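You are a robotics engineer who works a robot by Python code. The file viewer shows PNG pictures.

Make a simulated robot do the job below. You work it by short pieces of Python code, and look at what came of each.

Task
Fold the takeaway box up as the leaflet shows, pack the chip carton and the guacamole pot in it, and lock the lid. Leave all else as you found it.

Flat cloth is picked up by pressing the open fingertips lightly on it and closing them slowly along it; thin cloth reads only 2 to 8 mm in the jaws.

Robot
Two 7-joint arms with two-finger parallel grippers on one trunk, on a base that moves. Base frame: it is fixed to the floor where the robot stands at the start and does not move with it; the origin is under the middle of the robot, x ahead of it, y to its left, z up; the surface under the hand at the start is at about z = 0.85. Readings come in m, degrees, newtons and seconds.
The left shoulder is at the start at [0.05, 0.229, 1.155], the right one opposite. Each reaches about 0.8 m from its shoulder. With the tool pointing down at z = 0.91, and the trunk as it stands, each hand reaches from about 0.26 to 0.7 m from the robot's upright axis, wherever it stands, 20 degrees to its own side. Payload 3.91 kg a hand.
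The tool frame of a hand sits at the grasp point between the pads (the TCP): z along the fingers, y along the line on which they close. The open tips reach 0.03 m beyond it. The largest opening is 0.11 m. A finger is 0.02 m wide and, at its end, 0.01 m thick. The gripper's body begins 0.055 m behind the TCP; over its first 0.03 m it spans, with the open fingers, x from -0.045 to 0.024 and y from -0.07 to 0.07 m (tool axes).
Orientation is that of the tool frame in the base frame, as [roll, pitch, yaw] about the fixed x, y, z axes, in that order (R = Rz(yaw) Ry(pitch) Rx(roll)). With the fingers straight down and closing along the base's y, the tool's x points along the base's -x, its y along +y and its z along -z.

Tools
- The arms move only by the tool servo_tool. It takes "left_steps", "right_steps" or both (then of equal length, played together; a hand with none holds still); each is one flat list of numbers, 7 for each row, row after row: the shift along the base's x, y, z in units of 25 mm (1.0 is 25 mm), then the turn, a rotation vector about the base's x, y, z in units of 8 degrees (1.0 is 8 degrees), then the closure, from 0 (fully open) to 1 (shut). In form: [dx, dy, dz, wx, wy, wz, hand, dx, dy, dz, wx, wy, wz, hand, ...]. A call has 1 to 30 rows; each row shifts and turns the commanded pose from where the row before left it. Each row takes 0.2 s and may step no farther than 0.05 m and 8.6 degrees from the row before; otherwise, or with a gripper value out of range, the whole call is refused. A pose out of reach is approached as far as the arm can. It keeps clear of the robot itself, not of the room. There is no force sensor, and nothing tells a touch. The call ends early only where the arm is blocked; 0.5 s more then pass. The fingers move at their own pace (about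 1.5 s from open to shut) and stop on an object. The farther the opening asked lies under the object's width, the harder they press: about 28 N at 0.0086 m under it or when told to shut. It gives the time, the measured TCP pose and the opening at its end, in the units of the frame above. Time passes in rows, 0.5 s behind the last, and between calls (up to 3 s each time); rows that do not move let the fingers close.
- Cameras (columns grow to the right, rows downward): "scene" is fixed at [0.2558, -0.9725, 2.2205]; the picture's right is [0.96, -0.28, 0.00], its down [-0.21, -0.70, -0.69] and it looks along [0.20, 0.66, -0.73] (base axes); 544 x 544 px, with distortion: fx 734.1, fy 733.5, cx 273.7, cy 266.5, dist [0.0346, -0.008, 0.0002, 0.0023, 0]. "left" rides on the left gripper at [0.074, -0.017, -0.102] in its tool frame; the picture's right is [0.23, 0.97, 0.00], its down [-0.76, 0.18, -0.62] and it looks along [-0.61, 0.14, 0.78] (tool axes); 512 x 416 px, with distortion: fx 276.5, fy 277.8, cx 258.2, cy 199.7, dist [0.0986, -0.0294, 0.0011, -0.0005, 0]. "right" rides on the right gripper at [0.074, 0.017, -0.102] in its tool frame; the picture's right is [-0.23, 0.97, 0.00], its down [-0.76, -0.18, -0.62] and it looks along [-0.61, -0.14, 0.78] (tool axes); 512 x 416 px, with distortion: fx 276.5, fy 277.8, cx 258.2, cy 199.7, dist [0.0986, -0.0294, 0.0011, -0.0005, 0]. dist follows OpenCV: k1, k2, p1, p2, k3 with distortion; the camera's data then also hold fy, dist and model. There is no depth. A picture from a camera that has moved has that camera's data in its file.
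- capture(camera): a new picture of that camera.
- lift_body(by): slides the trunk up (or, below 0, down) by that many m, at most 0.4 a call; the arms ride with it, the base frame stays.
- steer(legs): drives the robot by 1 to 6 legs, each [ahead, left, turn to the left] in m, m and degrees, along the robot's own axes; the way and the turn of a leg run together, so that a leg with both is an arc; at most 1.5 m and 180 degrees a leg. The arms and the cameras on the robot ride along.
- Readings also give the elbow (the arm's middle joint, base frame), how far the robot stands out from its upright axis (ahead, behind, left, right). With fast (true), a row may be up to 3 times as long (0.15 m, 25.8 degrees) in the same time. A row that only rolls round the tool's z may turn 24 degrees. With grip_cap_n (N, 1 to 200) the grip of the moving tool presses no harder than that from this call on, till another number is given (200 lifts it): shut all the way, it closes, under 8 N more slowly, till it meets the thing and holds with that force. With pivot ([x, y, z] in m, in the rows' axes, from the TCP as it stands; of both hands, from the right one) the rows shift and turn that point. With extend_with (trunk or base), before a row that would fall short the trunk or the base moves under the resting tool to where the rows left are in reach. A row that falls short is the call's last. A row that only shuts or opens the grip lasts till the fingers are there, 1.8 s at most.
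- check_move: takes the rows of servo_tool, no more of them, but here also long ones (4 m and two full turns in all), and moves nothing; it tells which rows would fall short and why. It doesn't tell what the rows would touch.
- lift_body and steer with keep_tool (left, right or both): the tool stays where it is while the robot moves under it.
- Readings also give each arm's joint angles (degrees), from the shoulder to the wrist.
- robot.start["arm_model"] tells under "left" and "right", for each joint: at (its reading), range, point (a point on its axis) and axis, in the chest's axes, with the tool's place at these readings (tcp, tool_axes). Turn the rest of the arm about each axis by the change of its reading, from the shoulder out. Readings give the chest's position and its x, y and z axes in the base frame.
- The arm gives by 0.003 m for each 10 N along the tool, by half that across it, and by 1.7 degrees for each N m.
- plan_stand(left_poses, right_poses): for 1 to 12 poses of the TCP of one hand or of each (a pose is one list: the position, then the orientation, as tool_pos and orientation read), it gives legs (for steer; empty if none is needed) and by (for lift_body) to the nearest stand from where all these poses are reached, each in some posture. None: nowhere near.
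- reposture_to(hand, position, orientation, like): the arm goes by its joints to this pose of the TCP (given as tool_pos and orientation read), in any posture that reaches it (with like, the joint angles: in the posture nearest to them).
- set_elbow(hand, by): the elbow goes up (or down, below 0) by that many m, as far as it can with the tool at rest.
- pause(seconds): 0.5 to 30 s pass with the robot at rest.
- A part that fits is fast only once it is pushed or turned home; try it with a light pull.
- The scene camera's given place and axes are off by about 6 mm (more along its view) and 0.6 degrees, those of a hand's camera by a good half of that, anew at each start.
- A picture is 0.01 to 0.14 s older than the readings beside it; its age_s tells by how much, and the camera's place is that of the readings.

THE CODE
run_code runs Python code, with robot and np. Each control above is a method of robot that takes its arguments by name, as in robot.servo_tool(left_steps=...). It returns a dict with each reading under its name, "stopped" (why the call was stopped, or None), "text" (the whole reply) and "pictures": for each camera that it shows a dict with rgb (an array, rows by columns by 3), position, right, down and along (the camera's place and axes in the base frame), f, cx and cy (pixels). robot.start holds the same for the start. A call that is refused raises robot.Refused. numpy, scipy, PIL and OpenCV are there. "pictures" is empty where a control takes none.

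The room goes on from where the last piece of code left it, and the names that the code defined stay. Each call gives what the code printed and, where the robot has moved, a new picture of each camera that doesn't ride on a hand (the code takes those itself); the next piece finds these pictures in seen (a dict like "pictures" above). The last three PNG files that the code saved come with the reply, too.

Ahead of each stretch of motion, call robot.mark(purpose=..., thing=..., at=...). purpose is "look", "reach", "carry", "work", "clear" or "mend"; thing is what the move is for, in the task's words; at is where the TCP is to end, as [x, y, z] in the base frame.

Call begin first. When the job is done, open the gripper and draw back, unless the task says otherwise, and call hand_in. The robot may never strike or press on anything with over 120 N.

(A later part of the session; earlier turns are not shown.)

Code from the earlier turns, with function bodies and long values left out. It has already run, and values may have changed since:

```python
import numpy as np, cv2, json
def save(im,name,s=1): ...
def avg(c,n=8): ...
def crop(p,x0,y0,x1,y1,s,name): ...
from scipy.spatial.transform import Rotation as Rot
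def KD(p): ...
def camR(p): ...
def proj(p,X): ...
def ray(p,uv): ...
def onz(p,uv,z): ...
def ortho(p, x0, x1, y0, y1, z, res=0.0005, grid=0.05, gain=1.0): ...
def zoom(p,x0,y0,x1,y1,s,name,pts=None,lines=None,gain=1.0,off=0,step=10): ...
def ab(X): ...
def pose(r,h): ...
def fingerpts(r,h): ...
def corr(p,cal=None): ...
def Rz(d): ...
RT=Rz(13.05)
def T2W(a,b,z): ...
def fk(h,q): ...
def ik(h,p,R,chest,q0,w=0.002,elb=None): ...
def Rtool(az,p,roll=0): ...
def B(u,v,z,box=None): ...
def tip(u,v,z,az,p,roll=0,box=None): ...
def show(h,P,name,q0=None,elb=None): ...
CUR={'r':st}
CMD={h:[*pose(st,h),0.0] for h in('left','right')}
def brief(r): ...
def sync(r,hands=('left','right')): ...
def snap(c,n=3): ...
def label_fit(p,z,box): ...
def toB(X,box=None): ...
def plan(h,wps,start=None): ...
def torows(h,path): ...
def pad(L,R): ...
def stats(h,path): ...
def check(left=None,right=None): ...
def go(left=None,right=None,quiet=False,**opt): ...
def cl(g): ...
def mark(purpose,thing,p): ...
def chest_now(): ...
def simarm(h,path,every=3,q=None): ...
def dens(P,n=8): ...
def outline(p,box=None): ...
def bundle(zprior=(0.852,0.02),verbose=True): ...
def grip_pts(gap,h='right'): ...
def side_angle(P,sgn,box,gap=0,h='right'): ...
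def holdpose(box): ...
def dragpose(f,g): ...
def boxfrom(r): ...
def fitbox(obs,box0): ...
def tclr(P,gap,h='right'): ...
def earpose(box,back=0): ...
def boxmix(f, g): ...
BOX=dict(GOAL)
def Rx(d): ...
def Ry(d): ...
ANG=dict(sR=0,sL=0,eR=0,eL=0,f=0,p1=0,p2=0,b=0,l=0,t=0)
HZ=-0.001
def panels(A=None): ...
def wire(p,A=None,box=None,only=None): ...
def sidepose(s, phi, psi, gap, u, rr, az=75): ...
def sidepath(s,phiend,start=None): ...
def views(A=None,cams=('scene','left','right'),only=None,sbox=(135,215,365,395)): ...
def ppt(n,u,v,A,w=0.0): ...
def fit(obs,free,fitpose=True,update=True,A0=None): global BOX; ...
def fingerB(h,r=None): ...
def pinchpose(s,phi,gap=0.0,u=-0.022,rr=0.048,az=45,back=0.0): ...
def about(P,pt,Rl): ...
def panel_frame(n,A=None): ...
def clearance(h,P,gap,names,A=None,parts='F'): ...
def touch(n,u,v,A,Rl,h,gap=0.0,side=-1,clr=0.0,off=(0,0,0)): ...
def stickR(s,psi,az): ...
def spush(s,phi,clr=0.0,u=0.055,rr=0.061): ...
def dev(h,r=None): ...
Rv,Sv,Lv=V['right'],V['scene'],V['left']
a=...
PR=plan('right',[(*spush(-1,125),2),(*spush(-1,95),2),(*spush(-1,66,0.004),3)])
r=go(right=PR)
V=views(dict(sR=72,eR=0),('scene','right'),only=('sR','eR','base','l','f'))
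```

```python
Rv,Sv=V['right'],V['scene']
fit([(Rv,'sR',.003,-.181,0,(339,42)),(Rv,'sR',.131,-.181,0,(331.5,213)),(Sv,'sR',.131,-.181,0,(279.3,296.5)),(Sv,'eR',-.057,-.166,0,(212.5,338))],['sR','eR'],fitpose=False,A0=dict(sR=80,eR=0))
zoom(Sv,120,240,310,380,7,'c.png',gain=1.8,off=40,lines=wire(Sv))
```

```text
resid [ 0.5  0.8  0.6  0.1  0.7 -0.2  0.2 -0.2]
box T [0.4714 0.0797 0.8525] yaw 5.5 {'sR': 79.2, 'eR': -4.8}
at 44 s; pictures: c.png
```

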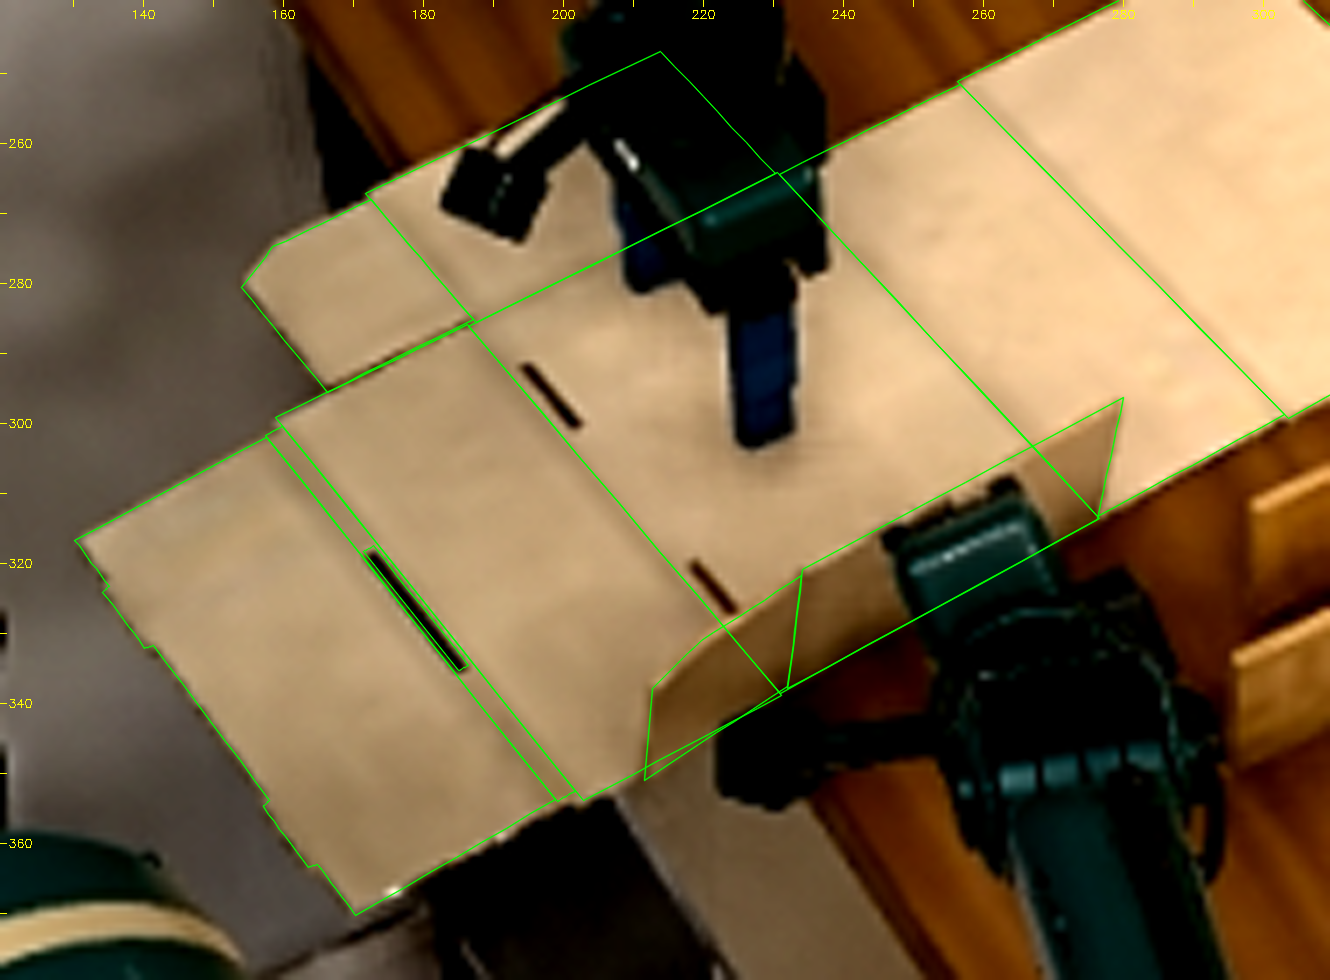

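```python
ANG.update(f=1,p1=-3)
def stickC(s,psi,az): return Rx(s*psi)@Rtool(-s*az,0,0)
def tp(u,v,z,Rl,gap=0.0): return B(*(np.array([u,v,z])-0.03*Rl[:,2])),Rz(BOX['yaw'])@Rl,cl(gap)
def side_angle2(P,sgn,h):
    F,Bd=grip_pts(0,h); X=toB(P[0]+F@P[1].T)
    out=sgn*X[:,1]-0.102; zz=X[:,2]-HZ; rr=np.hypot(out,zz); res=[]
    for m in ((X[:,0]>.003)&(X[:,0]<.131)&(rr<.079),(X[:,0]<=.003)&(X[:,0]>-.04)&(rr<.075)):
        if not m.any(): res.append('-'); continue
        a=np.degrees(np.arctan2(zz,out)+0.0011/rr); a[~m]=-999; i=a.argmax(); res.append('phi %.0f r %.3f u %.3f s %.3f'%(a[i],rr[i],X[i,0],0.03-F[i,2]))
    return res,tclr(P,0,h)
LS=[(-0.012,0.212,0.03,46),(-0.006,0.195,-0.018,45),(0.003,0.170,-0.030,45),(0.004,0.168,-0.012,45),(0.006,0.165,0.006,45),(0.018,0.160,0.022,45),(0.036,0.151,0.036,45)]
for u,v,z,ps in LS: print((u,v,z),side_angle2(tp(u,v,z,stickC(1,ps,70)),1,'left'))
def lpush(phi,clr=0.0,u=0.06,rr=0.061):
    psi=np.interp(phi,[50,110,165],[45,45,52])
    return touch('sL',u,0.102+rr,{'sL':phi},stickC(1,psi,70),'left',clr=clr)
for a in (70,90,120,148): print(a,toB(lpush(a)[0]+0.03*lpush(a)[1][:,2]).round(3),side_angle2(lpush(a),1,'left'))
pre=tp(*LS[0][:3],stickC(1,46,70))
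q0=np.array(CUR['r']['left_joint angles'])
for eb in (0.88,0.92,0.96):
    q,ep,er,pts=ik('left',pre[0],pre[1],chest_now(),np.array([0,40,0,110,70,-80,-45.]),elb=eb); print(eb,q.round(0),ep,(RT.T@pts[3]).round(3),(RT.T@pts[5]).round(3))
```

```text
(-0.012, 0.212, 0.03) (['-', '-'], [0.0391, 0.089])
(-0.006, 0.195, -0.018) (['-', '-'], [0.0189, 0.0392])
(0.003, 0.17, -0.03) (['phi -3 r 0.078 u 0.006 s 0.022', 'phi -6 r 0.075 u -0.004 s 0.020'], [0.0076, 0.0247])
(0.004, 0.168, -0.012) (['phi 11 r 0.077 u 0.007 s 0.022', 'phi 9 r 0.074 u -0.021 s 0.028'], [0.0064, 0.042])
(0.006, 0.165, 0.006) (['phi 23 r 0.078 u 0.004 s 0.022', 'phi 22 r 0.074 u -0.001 s 0.020'], [0.0064, 0.0586])
(0.018, 0.16, 0.022) (['phi 35 r 0.079 u 0.021 s 0.018', 'phi 34 r 0.074 u 0.002 s 0.020'], [0.0169, 0.0668])
(0.036, 0.151, 0.036) (['phi 48 r 0.058 u 0.027 s 0.000', '-'], [0.0286, 0.0639])
70 [[0.06  0.134 0.052]] (['phi 70 r 0.062 u 0.051 s 0.000', '-'], [0.045, 0.0704])
90 [[0.06  0.112 0.06 ]] (['phi 90 r 0.066 u 0.051 s 0.000', '-'], [0.0526, 0.077])
120 [[0.06  0.078 0.055]] (['phi 120 r 0.070 u 0.051 s 0.000', '-'], [0.0481, 0.0745])
148 [[0.06  0.053 0.036]] (['phi 148 r 0.052 u 0.051 s 0.000', '-'], [0.0293, 0.064])
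0.88 [   8.   24.   27.  107.   71. -108.  -80.] 2.094258480667918e-08 [0.121 0.303 0.88 ] [0.35  0.425 1.031]
0.92 [  1.  40.  17. 107.  84. -91. -76.] 9.162038704408086e-09 [0.077 0.367 0.92 ] [0.35  0.425 1.031]
0.96 [ -3.  51.  11. 107.  92. -79. -75.] 9.002562036077323e-09 [0.059 0.404 0.96 ] [0.35  0.425 1.031]
at 44 s; pictures: none, as the robot has not moved
```

```python
AZL=57
LS=[(-0.010,0.203,0.025,52),(-0.003,0.190,-0.016,51),(0.004,0.170,-0.031,50),(0.005,0.168,-0.013,50),(0.007,0.165,0.005,49),(0.019,0.160,0.021,48),(0.037,0.151,0.035,47)]
for u,v,z,ps in LS: print((u,v,z),side_angle2(tp(u,v,z,stickC(1,ps,AZL)),1,'left'))
def lpush(phi,clr=0.0,u=0.06,rr=0.061):
    psi=np.interp(phi,[50,110,165],[46,45,50])
    return touch('sL',u,0.102+rr,{'sL':phi},stickC(1,psi,AZL+5),'left',clr=clr)
W=[tp(u,v,z,stickC(1,ps,AZL)) for u,v,z,ps in LS]
pre=W[0]
q1,ep,er,pts=ik('left',pre[0],pre[1],chest_now(),np.array([0,40,0,110,70,-80,-45.]),elb=0.925); print(q1.round(0),ep,(RT.T@pts[3]).round(3),(RT.T@pts[5]).round(3))
PLs=plan('left',[(*W[1],3),(*W[2],2),(*W[3],2),(*W[4],1),(*W[5],1),(*W[6],1),(*lpush(70),2),(*lpush(95),2),(*lpush(120),2),(*lpush(146),3)],start=list(pre))
simarm('left',PLs,q=q1)
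# lift-off pose and joint path
p,R,c=CMD['left']; up=(B(0.035,0.075,0.075),R,1.0)
qa,_,_,pts=ik('left',up[0],up[1],chest_now(),q0); print('up',qa.round(0),(RT.T@pts[3]).round(3))
cp,cR=chest_now()
for f in np.linspace(0,1,7):
    P_,R_,pts,_=fk('left',qa+(q1-qa)*f); P_=cR@P_+cp; R_=cR@R_; pts=pts@cR.T+cp
    print(round(f,2),'tip',toB(P_+.03*R_[:,2]).round(3),'elb',(RT.T@pts[3]).round(3),'wr',(RT.T@pts[5]).round(3))
RH=tp(0.082,-0.03,0,Rtool(90,90),0.07)
q,ep,er,pts=ik('right',RH[0],RH[1],chest_now(),np.array(CUR['r']['right_joint angles'])); print('hold',q.round(0),ep,(RT.T@pts[3]).round(3))
```

```text
(-0.01, 0.203, 0.025) (['-', '-'], [0.0361, 0.1005])
(-0.003, 0.19, -0.016) (['-', '-'], [0.0164, 0.0592])
(0.004, 0.17, -0.031) (['phi -6 r 0.073 u 0.003 s 0.016', 'phi -4 r 0.075 u 0.001 s 0.020'], [0.0076, 0.0405])
(0.005, 0.168, -0.013) (['phi 9 r 0.072 u 0.003 s 0.018', 'phi 11 r 0.075 u -0.020 s 0.034'], [0.0064, 0.0559])
(0.007, 0.165, 0.005) (['phi 24 r 0.078 u 0.004 s 0.022', 'phi 23 r 0.075 u -0.027 s 0.036'], [0.0071, 0.0697])
(0.019, 0.16, 0.021) (['phi 35 r 0.079 u 0.012 s 0.022', 'phi 34 r 0.074 u 0.001 s 0.024'], [0.015, 0.0771])
(0.037, 0.151, 0.035) (['phi 47 r 0.079 u 0.015 s 0.028', '-'], [0.0264, 0.0761])
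[-11.  41.  18. 119.  75. -72. -72.] 1.0931500354014359e-08 [0.028 0.366 0.925] [0.312 0.382 1.023]
2 [-11.  37.  13. 115.  72. -68. -76.] err 0.000 0.0 elb [0.028 0.349 0.911] wr [0.32  0.373 0.98 ]
5 [-10.  35.  10. 114.  70. -67. -75.] err 0.000 0.0 elb [0.036 0.34  0.903] wr [0.329 0.355 0.969]
8 [ -4.  37.   9. 116.  71. -71. -68.] err 0.000 0.0 elb [0.061 0.351 0.908] wr [0.344 0.352 1.011]
11 [ 12.  36.   1. 109.  73. -78. -63.] err 0.000 0.0 elb [0.131 0.355 0.916] wr [0.402 0.344 1.044]
14 [ 15.  33.  -4. 113.  68. -78. -57.] err 0.000 0.0 elb [0.144 0.342 0.909] wr [0.406 0.303 1.05 ]
17 [ 15.  30.  -9. 114.  61. -77. -54.] err 0.000 0.0 elb [0.151 0.328 0.901] wr [0.41  0.266 1.039]
18 [ 15.  30. -10. 114.  59. -76. -53.] err 0.000 0.0 elb [0.151 0.325 0.899] wr [0.411 0.259 1.036]
up [ 76.  41. -78. 101.  80. -95.  51.] [0.296 0.379 1.097]
0.0 tip [[0.035 0.075 0.045]] elb [0.296 0.379 1.097] wr [0.499 0.158 1.118]
0.17 tip [[0.023 0.034 0.037]] elb [0.276 0.378 1.044] wr [0.485 0.171 1.103]
0.33 tip [[0.018 0.02  0.038]] elb [0.242 0.376 0.997] wr [0.469 0.2   1.086]
0.5 tip [[0.018 0.032 0.039]] elb [0.198 0.374 0.96 ] wr [0.446 0.241 1.066]
0.67 tip [[0.018 0.07  0.037]] elb [0.146 0.372 0.934] wr [0.412 0.289 1.046]
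0.83 tip [[0.01  0.129 0.03 ]] elb [0.088 0.369 0.922] wr [0.367 0.338 1.029]
1.0 tip [[-0.01   0.203  0.025]] elb [0.028 0.366 0.925] wr [0.312 0.382 1.023]
hold [  85.   -4. -100.   58.   91.  -80.  -26.] 2.387357486346345e-05 [ 0.435 -0.212  1.126]
at 44 s; pictures: none, as the robot has not moved
```

```python
from scipy.spatial.transform import Slerp
def mixR(Ra,Rb,f): return Slerp([0,1],Rot.from_matrix([Ra,Rb]))(f).as_matrix()
p,R,c=CMD['left']; Ru=mixR(R,pre[1],0.3)
up=(B(0.045,0.10,0.06)-0.03*Ru[:,2],Ru,1.0)
PL=plan('left',[(p+[0,0,0.025],R,c,2),(*up,6)])
qa=simarm('left',PL,every=4)
for f in np.linspace(0,1,6):
    P_,R_,pts,_=fk('left',qa+(q1-qa)*f); P_=cR@P_+cp; R_=cR@R_; pts=pts@cR.T+cp
    print(round(f,2),'tip',toB(P_+.03*R_[:,2]).round(3),'elb',(RT.T@pts[3]).round(3),'wr',(RT.T@pts[5]).round(3))
RH=tp(0.082,-0.03,0,Rtool(90,90),0.07)
p,R,c=CMD['right']; Rm=mixR(R,RH[1],0.55)
PR=plan('right',[(B(0.07,-0.14,0.10)-0.03*Rm[:,2],Rm,cl(0.04),8)])
for P in PR[::2]: print(toB(P[0]+0.03*P[1][:,2]).round(3),clearance('right',P,0.11*(1-P[2]),['sR']),tclr(P,0))
check(PL,PR); simarm('right',PR,every=4)
```

```text
3 [ 75.  37. -79.  98.  76. -91.  47.] err 0.000 0.0 elb [0.308 0.364 1.093] wr [0.508 0.14  1.107]
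7 [ 75.  52. -77. 113.  72. -82.  32.] err 0.000 0.0 elb [0.249 0.419 1.105] wr [0.449 0.196 1.125]
0.0 tip [[0.045 0.1   0.06 ]] elb [0.249 0.419 1.105] wr [0.449 0.196 1.125]
0.2 tip [[0.035 0.057 0.058]] elb [0.236 0.411 1.05 ] wr [0.442 0.201 1.113]
0.4 tip [[0.03  0.045 0.06 ]] elb [0.205 0.401 0.999] wr [0.431 0.228 1.096]
0.6 tip [[0.027 0.068 0.057]] elb [0.157 0.39  0.958] wr [0.409 0.272 1.072]
0.8 tip [[0.018 0.123 0.044]] elb [0.097 0.379 0.931] wr [0.37  0.326 1.045]
1.0 tip [[-0.01   0.203  0.025]] elb [0.028 0.366 0.925] wr [0.312 0.382 1.023]
[[ 0.056 -0.14   0.053]] {'sR': (0.0168, [0.046, -0.166, -0.017])} [0.0456, 0.0519]
[[ 0.059 -0.139  0.067]] {'sR': (0.0094, [0.059, -0.185, -0.008])} [0.0601, 0.0795]
[[ 0.064 -0.139  0.083]] {'sR': (0.0171, [0.043, -0.197, -0.007])} [0.0776, 0.1143]
[[ 0.069 -0.14   0.097]] {'sR': (0.0285, [0.052, -0.208, -0.009])} [0.0921, 0.1422]
left (8, np.float64(0.0171), np.float64(6.03))
right (8, np.float64(0.0107), np.float64(9.9))
every row is in reach
3 [ 84.  43. -93. 102. 101. -48.  32.] err 0.000 0.0 elb [ 0.397 -0.458  1.129] wr [ 0.535 -0.192  1.097]
7 [ 91.  33. -92.  91. 106. -67.   8.] err 0.000 0.0 elb [ 0.423 -0.411  1.157] wr [ 0.569 -0.148  1.15 ]
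at 44 s; pictures: scene
```

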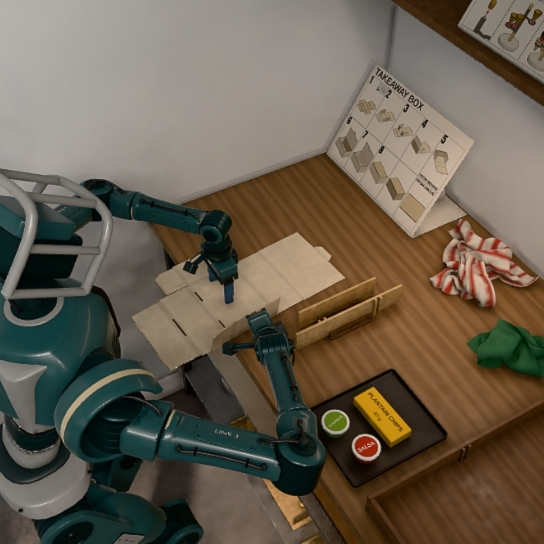

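```python
p,R,c=CMD['left']
PL=plan('left',[(p+Rz(BOX['yaw'])@np.array([-0.005,0.02,0.055]),R,1.0,6)])
p,R,c=CMD['right']; Rm=mixR(R,RH[1],0.33)
PR=plan('right',[(B(0.066,-0.146,0.095)-0.03*Rm[:,2],Rm,cl(0.03),6)])
print(min(clearance('right',P,0.11*(1-P[2]),['sR'])['sR'][0] for P in PR))
t=check(PL,PR); qa=simarm('left',PL,every=6)
for f in np.linspace(0,1,6):
    P_,R_,pts,_=fk('left',qa+(q1-qa)*f); P_=cR@P_+cp; R_=cR@R_; pts=pts@cR.T+cp
    print(round(f,2),'tip',toB(P_+.03*R_[:,2]).round(3),'elb',(RT.T@pts[3]).round(3),'wr',(RT.T@pts[5]).round(3))
def eul(R): return [float(x) for x in Rot.from_matrix(R).as_euler('xyz',degrees=True)]
def repost(h,P,like=None):
    kw=dict(hand=h,position=[float(x) for x in P[0]],orientation=eul(P[1]))
    if like is not None: kw['like']=[float(x) for x in like]
    r=robot.reposture_to(**kw); CUR['r']=r; CMD[h][0],CMD[h][1]=P[0].copy(),P[1].copy(); brief(r); return r
if 'every row' in t and stats('right',PR)[2]<8.5:
    mark('reach','takeaway box: left side wall',W[2][0])
    r=go(PL,PR)
    r=repost('left',pre,q1)
    V=views(None,('scene','left'),only=('sL','eL','base','l','sR'))
```

```text
0.0144
left (6, np.float64(0.0126), np.float64(0.0))
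right (6, np.float64(0.0118), np.float64(7.75))
every row is in reach
5 [ 77.  36. -78.  95.  80. -95.  50.] err 0.000 0.0 elb [0.313 0.361 1.098] wr [0.52  0.144 1.12 ]
0.0 tip [[0.055 0.06  0.047]] elb [0.313 0.361 1.098] wr [0.52  0.144 1.12 ]
0.2 tip [[0.035 0.016 0.035]] elb [0.283 0.364 1.031] wr [0.5   0.166 1.097]
0.4 tip [[0.027 0.012 0.035]] elb [0.235 0.365 0.976] wr [0.474 0.211 1.073]
0.6 tip [[0.025 0.048 0.034]] elb [0.172 0.366 0.938] wr [0.435 0.269 1.047]
0.8 tip [[0.016 0.116 0.028]] elb [0.101 0.366 0.92 ] wr [0.38  0.33  1.027]
1.0 tip [[-0.01   0.203  0.025]] elb [0.028 0.366 0.925] wr [0.312 0.382 1.023]
left [0.4737 0.2579 0.9302] dev mm [-0.4 -0.2  0.7] deg [ 0.1  0.  -0.1] gap 0.0001 q [76.6, 36.4, -77.4, 95.1, 79.6, -95.5, 50.0] elbowT [0.313 0.36  1.094]
right [0.5535 0.0481 0.9714] dev mm [-0.1 -0.6  0.1] deg [-0.   0.2  0.2] gap 0.0303 q [89.5, 42.4, -94.9, 99.9, 107.2, -51.2, 25.3] elbowT [ 0.402 -0.454  1.149]
t 45.6 chest [0.0728, -0.0565, 1.1521] [0.0729, -0.058, 20.0]
left [0.3466 0.3837 0.8977] dev mm [-0.1  0.9  0.4] deg [ 0.  -0.1  0. ] gap 0.0001 q [-12.4, 42.7, 17.8, 118.9, 76.5, -70.3, -71.8] elbowT [0.025 0.373 0.931]
right [0.5538 0.048  0.9709] dev mm [ 0.2 -0.7 -0.4] deg [0.1 0.3 0.2] gap 0.0303 q [89.1, 42.4, -95.1, 99.9, 106.9, -50.7, 25.3] elbowT [ 0.402 -0.456  1.149]
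t 49.2 chest [0.0729, -0.0554, 1.1552] [0.073, -0.058, 20.0]
at 49 s; pictures: scene, v_s.png, v_l.png
```

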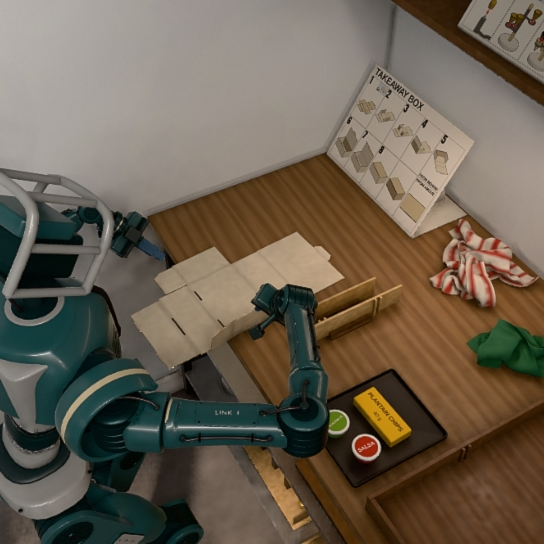

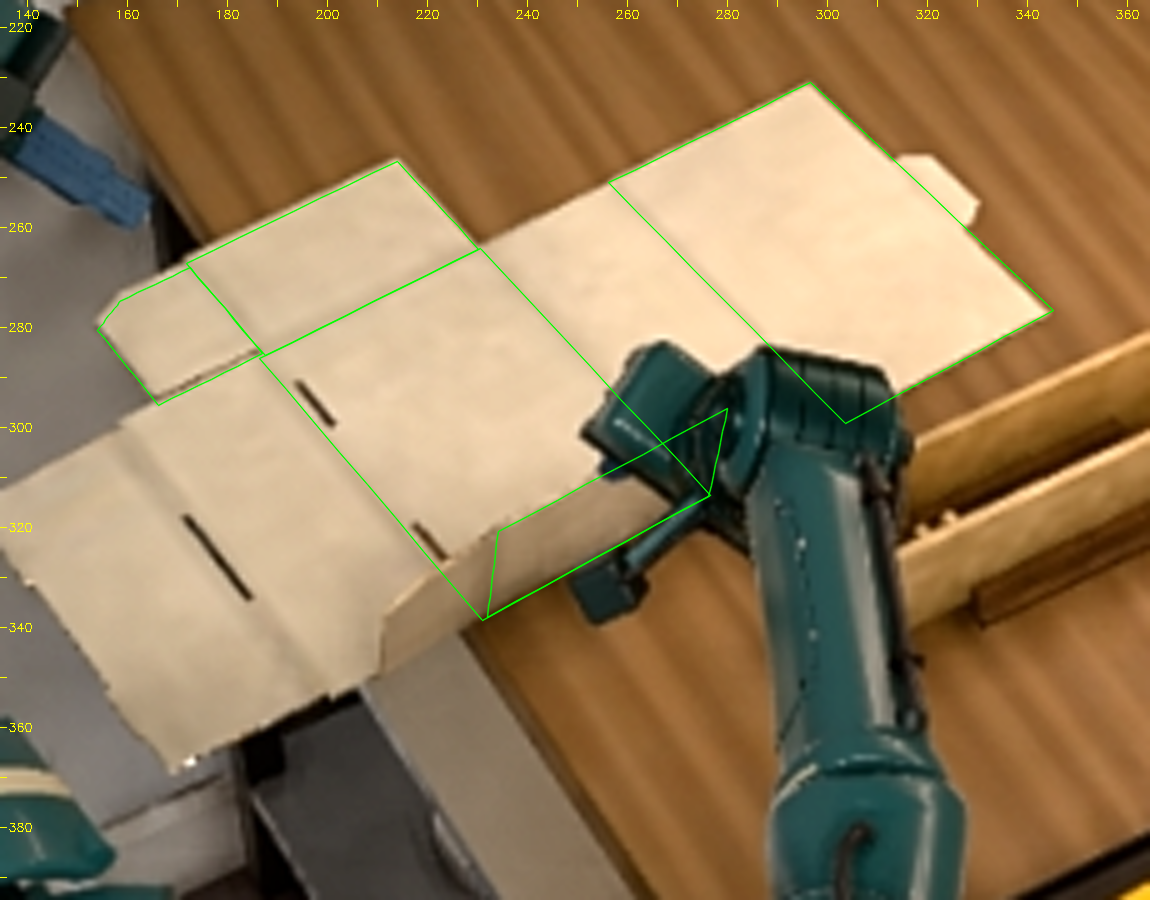

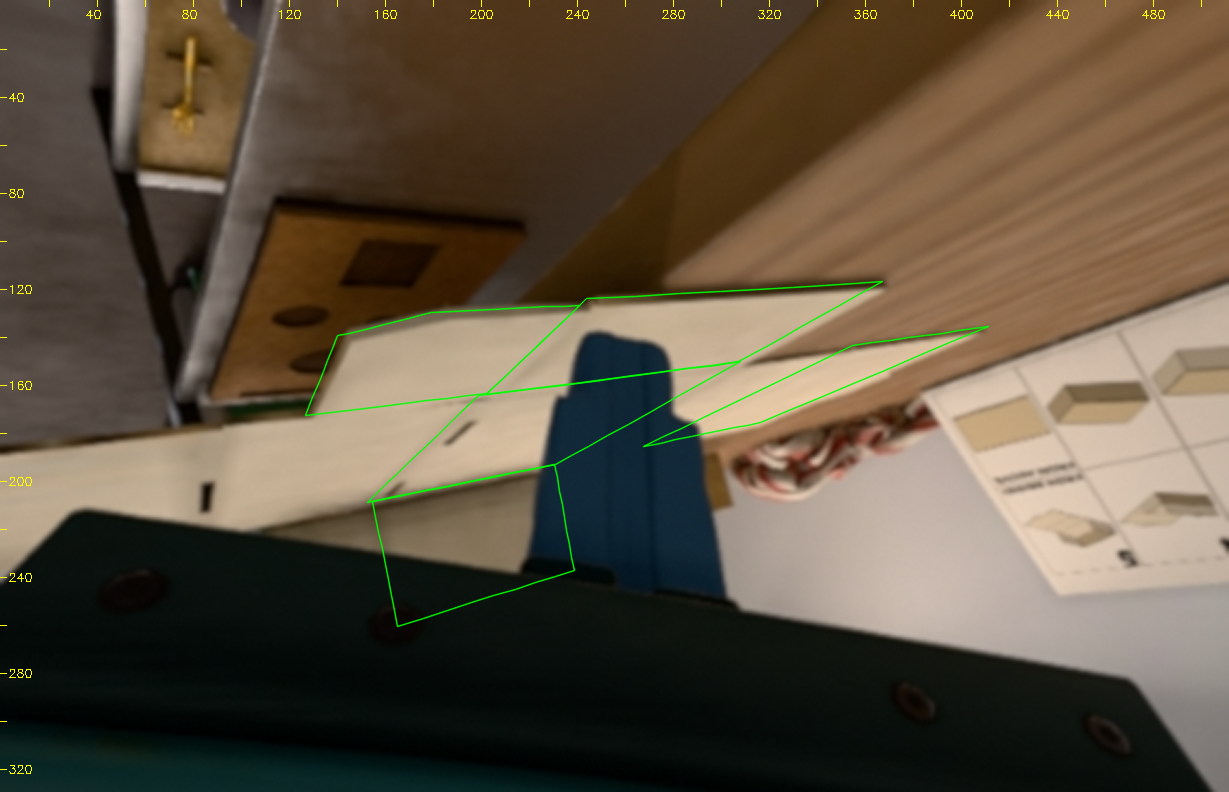

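```python
Sv,Lv=V['scene'],V['left']
fit([(Sv,'sL',.131,.181,0,(214,246)),(Sv,'l',.345,-.103,0,(344.7,276.7)),(Sv,'l',.345,.103,0,(296.4,231)),(Sv,'base',.0073,.0562,.001,(197.6,295.4)),(Sv,'slot'[:0]+'p',-.0815,0,.001,(178,326)),(Lv,'sL',.131,.181,0,(368,119.5)),(Lv,'sL',.003,.181,0,(245,126))],[])
RH=tp(0.082,-0.03,-0.008,Rtool(90,90),0.07)
p,R,c=CMD['right']; Rm=mixR(R,RH[1],0.65); Rn=mixR(R,RH[1],0.95)
PR=plan('right',[(B(0.078,-0.085,0.102)-0.03*Rm[:,2],Rm,cl(0.06),7),(B(0.082,-0.038,0.05)-0.03*Rn[:,2],Rn,cl(0.07),4),(*tp(0.082,-0.03,0.008,Rtool(90,90),0.07),2),(*RH,3)])
print([clearance('right',P,0.11*(1-P[2]),['sR'])['sR'][0] for P in PR])
W=[tp(u,v,z,stickC(1,ps,AZL)) for u,v,z,ps in LS]
PL=[tuple(CMD['left'])]*9+plan('left',[(*W[1],4),(*W[2],3)])
print([clearance('left',P,0,['sL','eL']) for P in PL[-4:]],[tclr(P,0,'left') for P in PL[-3:]])
t=check(PL,PR)
if 'every row' in t and stats('right',PR)[2]<8.5:
    mark('reach','takeaway box: floor and left side wall',W[2][0])
    r=go(PL,PR)
    V=views(None,('scene','left'),only=('sL','eL','base','l','sR'))
```

```text
resid [-0.1  0.8  0.3  0.2  0.3  0.2  0.5  0.3  0.3 -0.1 -0.3 -1.4 -0.3 -1.3]
box T [0.4706 0.0803 0.8525] yaw 5.26 {}
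[0.0285, 0.0262, 0.0233, 0.0195, 0.0174, 0.0164, 0.0201, 0.0273, 0.0398, 0.0524, 0.0601, 0.0628, 0.0626, 0.062, 0.062, 0.062]
[{'sL': (0.0065, [0.005, 0.185, -0.005]), 'eL': (0.0095, [-0.005, 0.184, -0.006])}, {'sL': (0.0058, [0.002, 0.184, -0.005]), 'eL': (0.0086, [-0.003, 0.184, -0.005])}, {'sL': (0.0043, [-0.0, 0.183, -0.002]), 'eL': (0.0058, [-0.001, 0.181, -0.004])}, {'sL': (0.0015, [0.002, 0.181, -0.001]), 'eL': (0.0039, [-0.035, 0.18, -0.003])}] [[0.0133, 0.0514], [0.0098, 0.0444], [0.0077, 0.0404]]
left (16, np.float64(0.0128), np.float64(0.4))
right (16, np.float64(0.0237), np.float64(7.92))
every row is in reach
left [0.3711 0.3583 0.8411] dev mm [1.  0.9 0.3] deg [ 0.1  0.  -0.1] gap 0.0001 q [-10.0, 36.4, 8.7, 113.0, 70.7, -64.7, -75.8] elbowT [0.036 0.345 0.908]
right [0.528  0.1826 0.8828] dev mm [0.4 0.8 8.3] deg [ 0.1  0.  -0.1] gap 0.0705 q [88.1, -5.1, -105.1, 57.6, 96.6, -76.4, -26.0] elbowT [ 0.436 -0.206  1.138]
t 53.5 chest [0.072, -0.0565, 1.1557] [0.0729, -0.058, 20.0]
at 54 s; pictures: scene, v_s.png, v_l.png
```

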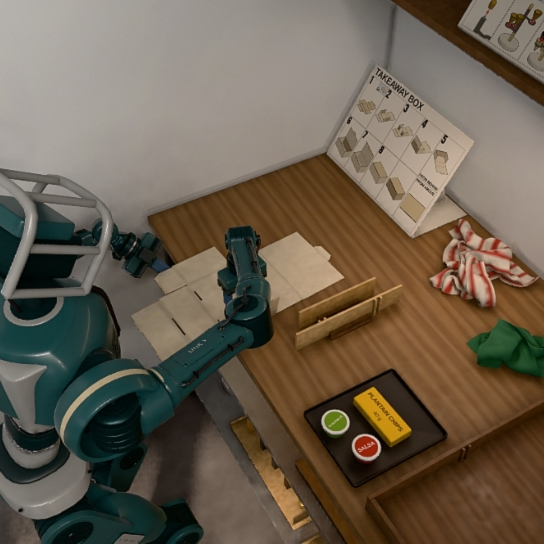

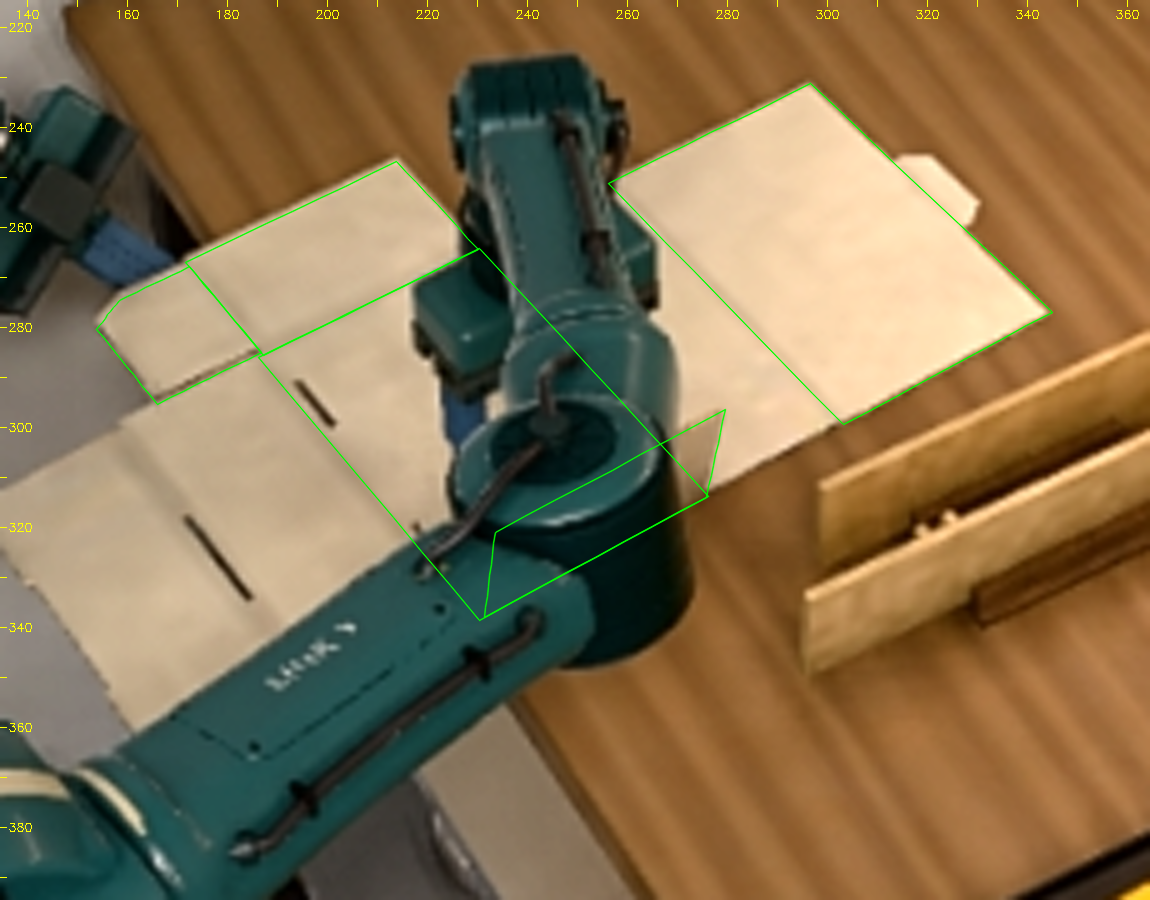

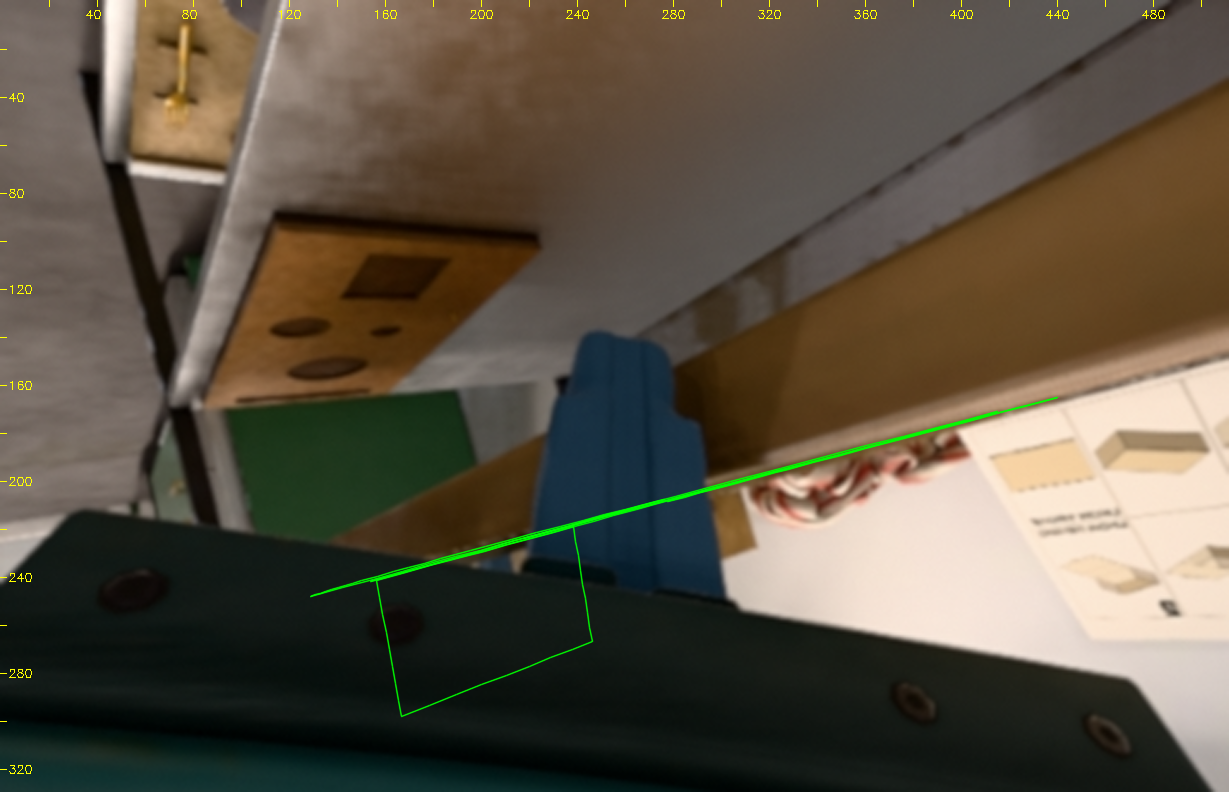

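```python
PL=plan('left',[(*W[3],2),(*W[4],2),(*W[5],2),(*W[6],2),(*lpush(70),2),(*lpush(95),2),(*lpush(120),2),(*lpush(141),3)])
t=check(PL)
mark('work','takeaway box: left side wall',PL[-1][0])
r=go(PL[:4])
V=views(dict(sL=24),('scene','right'),only=('sL','eL','base','l','sR'))
```

```text
left (17, np.float64(0.0185), np.float64(2.66))
every row is in reach
left [0.3727 0.355  0.8761] dev mm [-1.7  1.1 -0.4] deg [ 0.1 -0.1  0.1] gap 0.0001 q [-8.2, 38.3, 9.9, 116.7, 72.0, -67.4, -70.5] elbowT [0.041 0.353 0.914]
right [0.528  0.1826 0.8828] dev mm [0.4 0.8 8.3] deg [ 0.1  0.  -0.1] gap 0.0705 q [88.1, -5.1, -105.1, 57.6, 96.6, -76.4, -26.0] elbowT [ 0.436 -0.206  1.138]
t 54.8 chest [0.072, -0.0564, 1.1556] [0.0729, -0.058, 20.0]
at 55 s; pictures: scene, v_s.png, v_r.png
```

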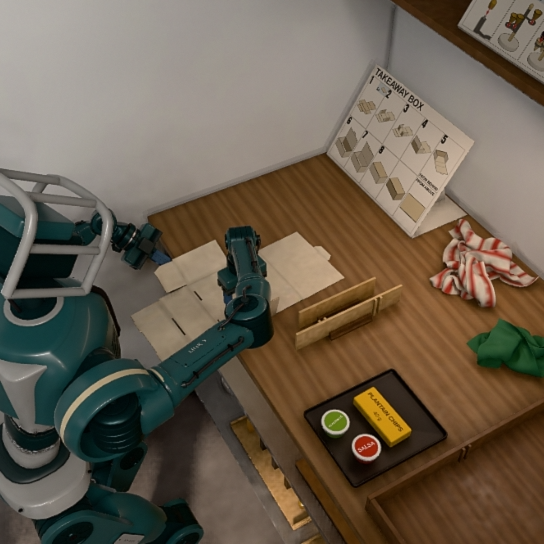

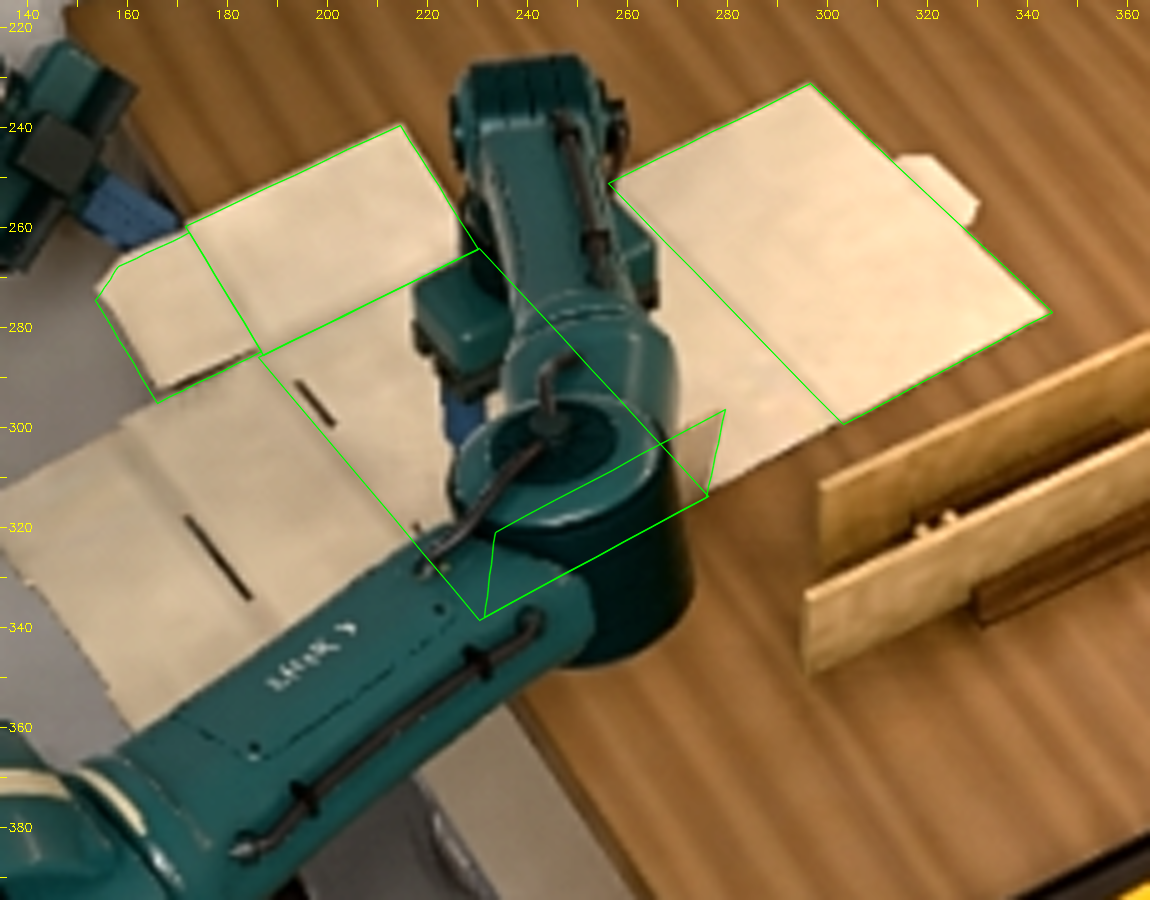

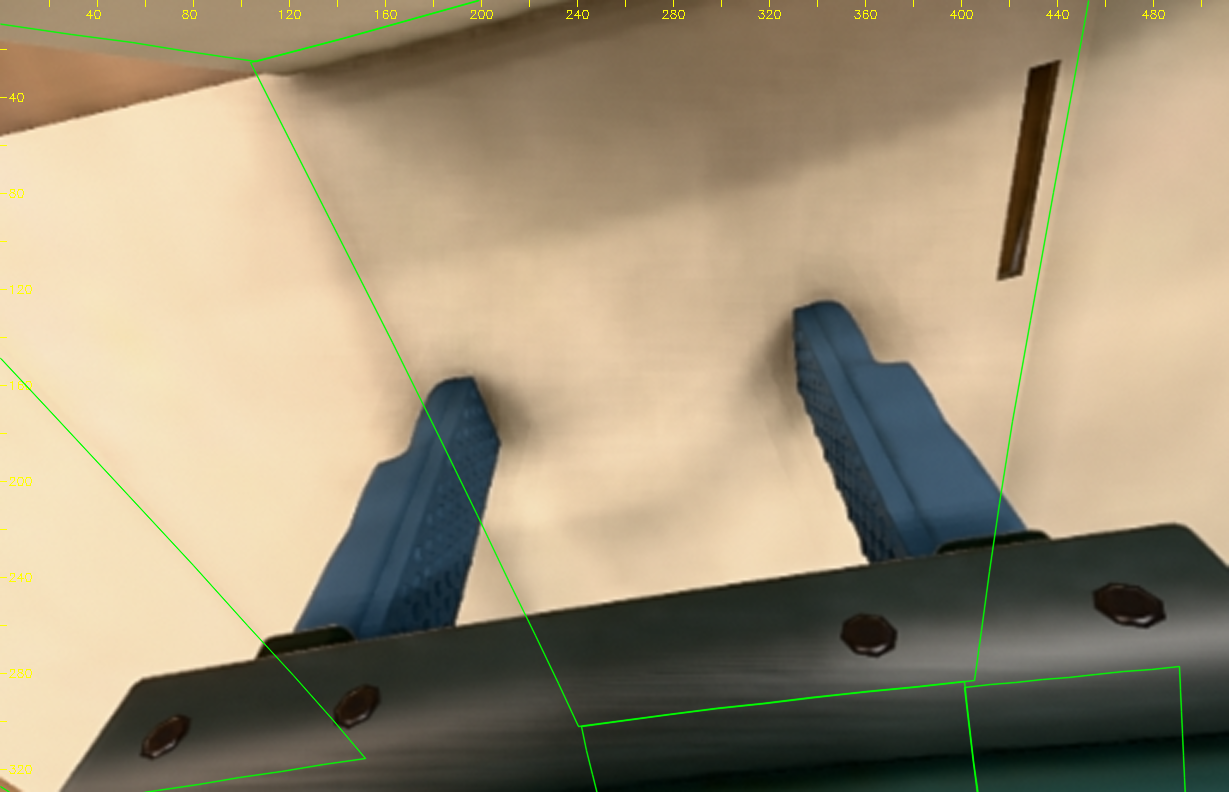

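```python
r=go(PL[4:]); print(141,dev('left'),dev('right'))
for a in (148,154):
    if np.linalg.norm(dev('left'))>3.3: break
    r=go(left=[lpush(a)],quiet=True); print(a,dev('left'),dev('right'))
V=views(dict(sL=a),('scene','left'),only=('sL','eL','base','l','sR'))
```

```text
left [0.46   0.2719 0.9164] dev mm [0.1 0.6 2.1] deg [ 0.2 -0.  -0.2] gap 0.0001 q [16.0, 32.9, -11.4, 114.2, 61.9, -74.6, -52.9] elbowT [0.151 0.34  0.909]
right [0.5306 0.1825 0.8826] dev mm [3.  0.7 8.1] deg [ 0.1 -0.2 -0.4] gap 0.0695 q [88.1, -5.2, -105.0, 57.1, 96.5, -76.5, -26.0] elbowT [ 0.435 -0.207  1.141]
t 57.8 chest [0.0719, -0.0563, 1.1552] [0.0729, -0.0579, 20.0]
141 [0.3 0.6 2.1] [ 3.1 -0.3  8.1]
148 [0.5 3.2 2.2] [ 3.1 -0.3  8.1]
at 59 s; pictures: scene, v_s.png, v_l.png
```

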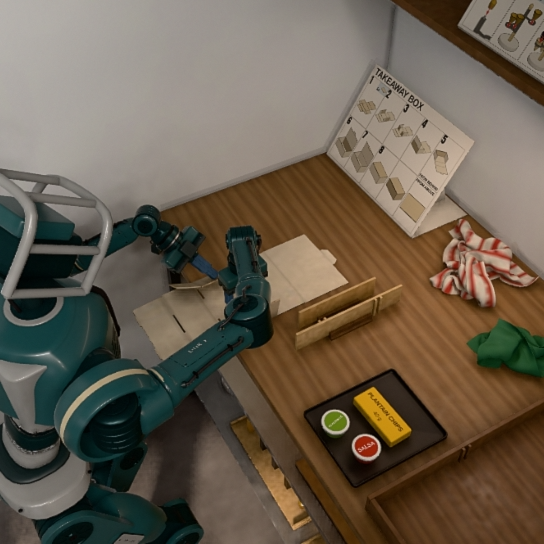

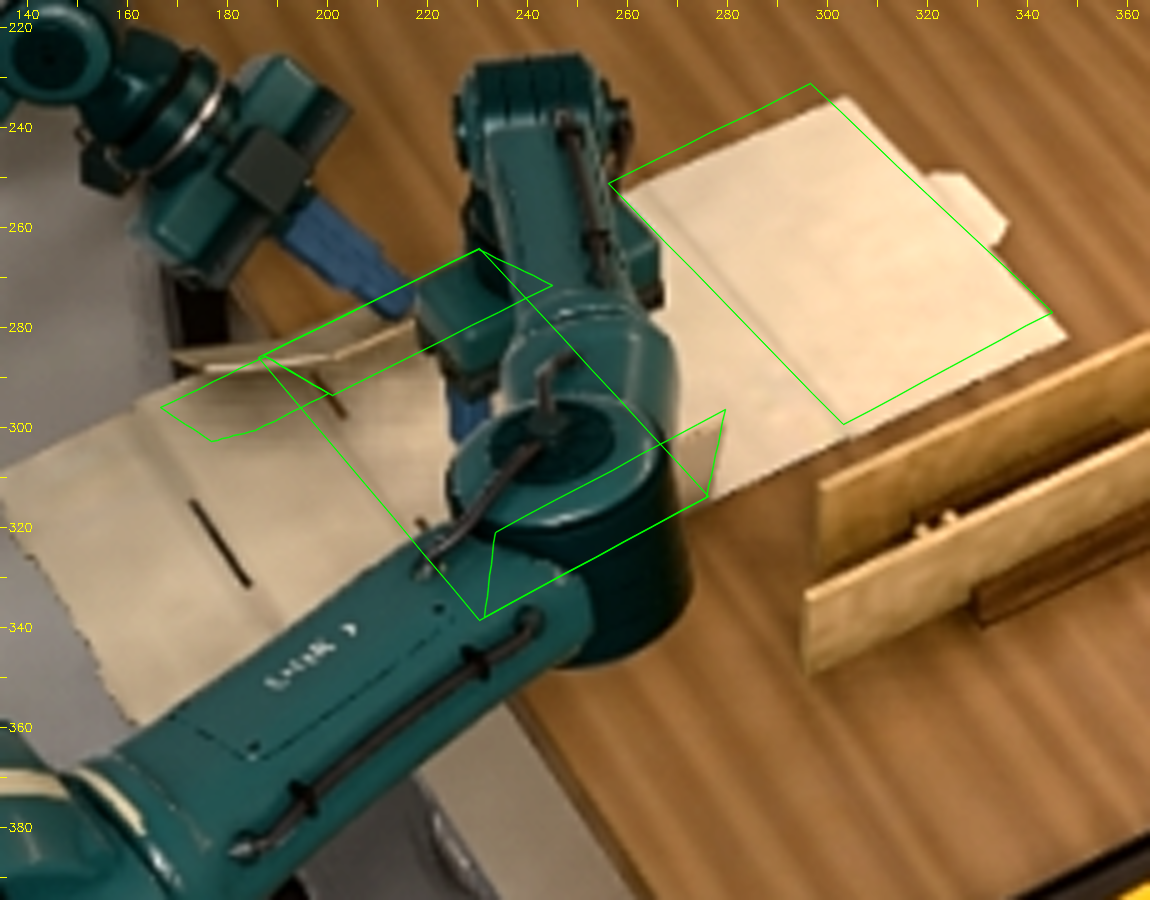

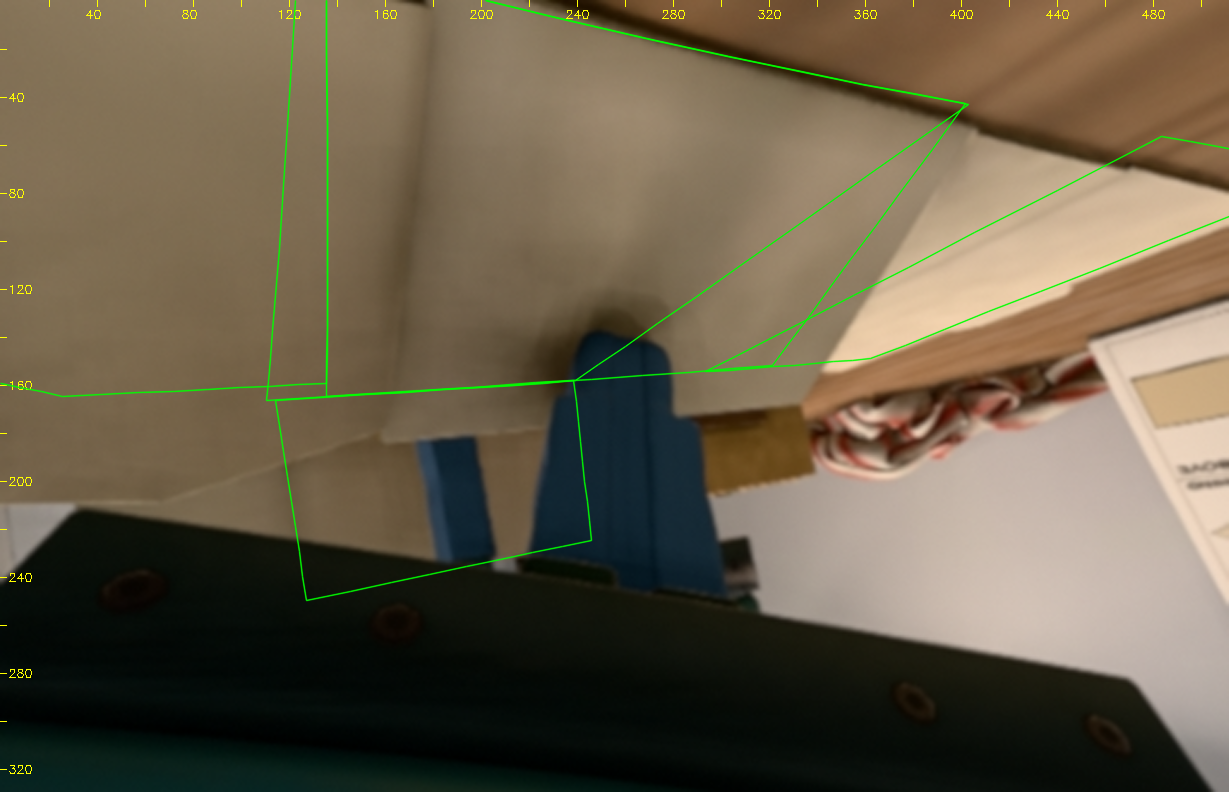

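```python
Sv,Lv=V['scene'],V['left']; Rv=snap('right',3)
zoom(Rv,0,0,512,330,2.4,'b.png',step=20)
fit([(Sv,'l',.345,-.103,0,(348.3,282.3)),(Sv,'l',.345,.103,0,(303.3,233.4)),(Sv,'p',-.0815,0,.001,(178.7,323)),(Lv,'sL',.131,.102,-.001,(407,53)),(Lv,'sL',.003,.181,0,(158,183)),(Lv,'sL',.131,.181,0,(335,168)),(Lv,'eL',-.038,.177,0,(65,208))],['sL','eL'],A0=dict(sL=142,eL=-20))
zoom(Lv,0,0,512,330,2.4,'a.png',step=20,lines=wire(Lv,only=('sL','eL','l','b')),gain=1.4)
zoom(Rv,0,0,512,330,2.4,'b.png',step=20,lines=wire(Rv,only=('base','sR')),pts=proj(corr(Rv),[B(.0073,v,0) for v in(-.0742,-.0382)]))
print(fingerB('right').round(3),fingerB('left').round(3))
```

```text
resid [ 0.8 -0.8  0.8  0.   0.1 -0.2 -0.1 -0.1  0.8 -0.3 -0.3 -0.8 -0.7  0.7]
box T [0.4758 0.0835 0.8525] yaw 1.75 {'sL': 143.5, 'eL': -20.7}
[[ 0.116 -0.016  0.   ]
 [ 0.126 -0.016  0.   ]
 [ 0.117 -0.036  0.   ]
 [ 0.127 -0.036  0.   ]
 [ 0.046 -0.02  -0.   ]
 [ 0.036 -0.02  -0.   ]
 [ 0.047 -0.04  -0.   ]
 [ 0.037 -0.04  -0.   ]] [[0.052 0.05  0.046]
 [0.043 0.047 0.042]
 [0.051 0.065 0.033]
 [0.042 0.062 0.029]
 [0.052 0.05  0.046]
 [0.061 0.054 0.05 ]
 [0.051 0.066 0.033]
 [0.06  0.069 0.037]]
at 59 s; pictures: a.png, b.png
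```

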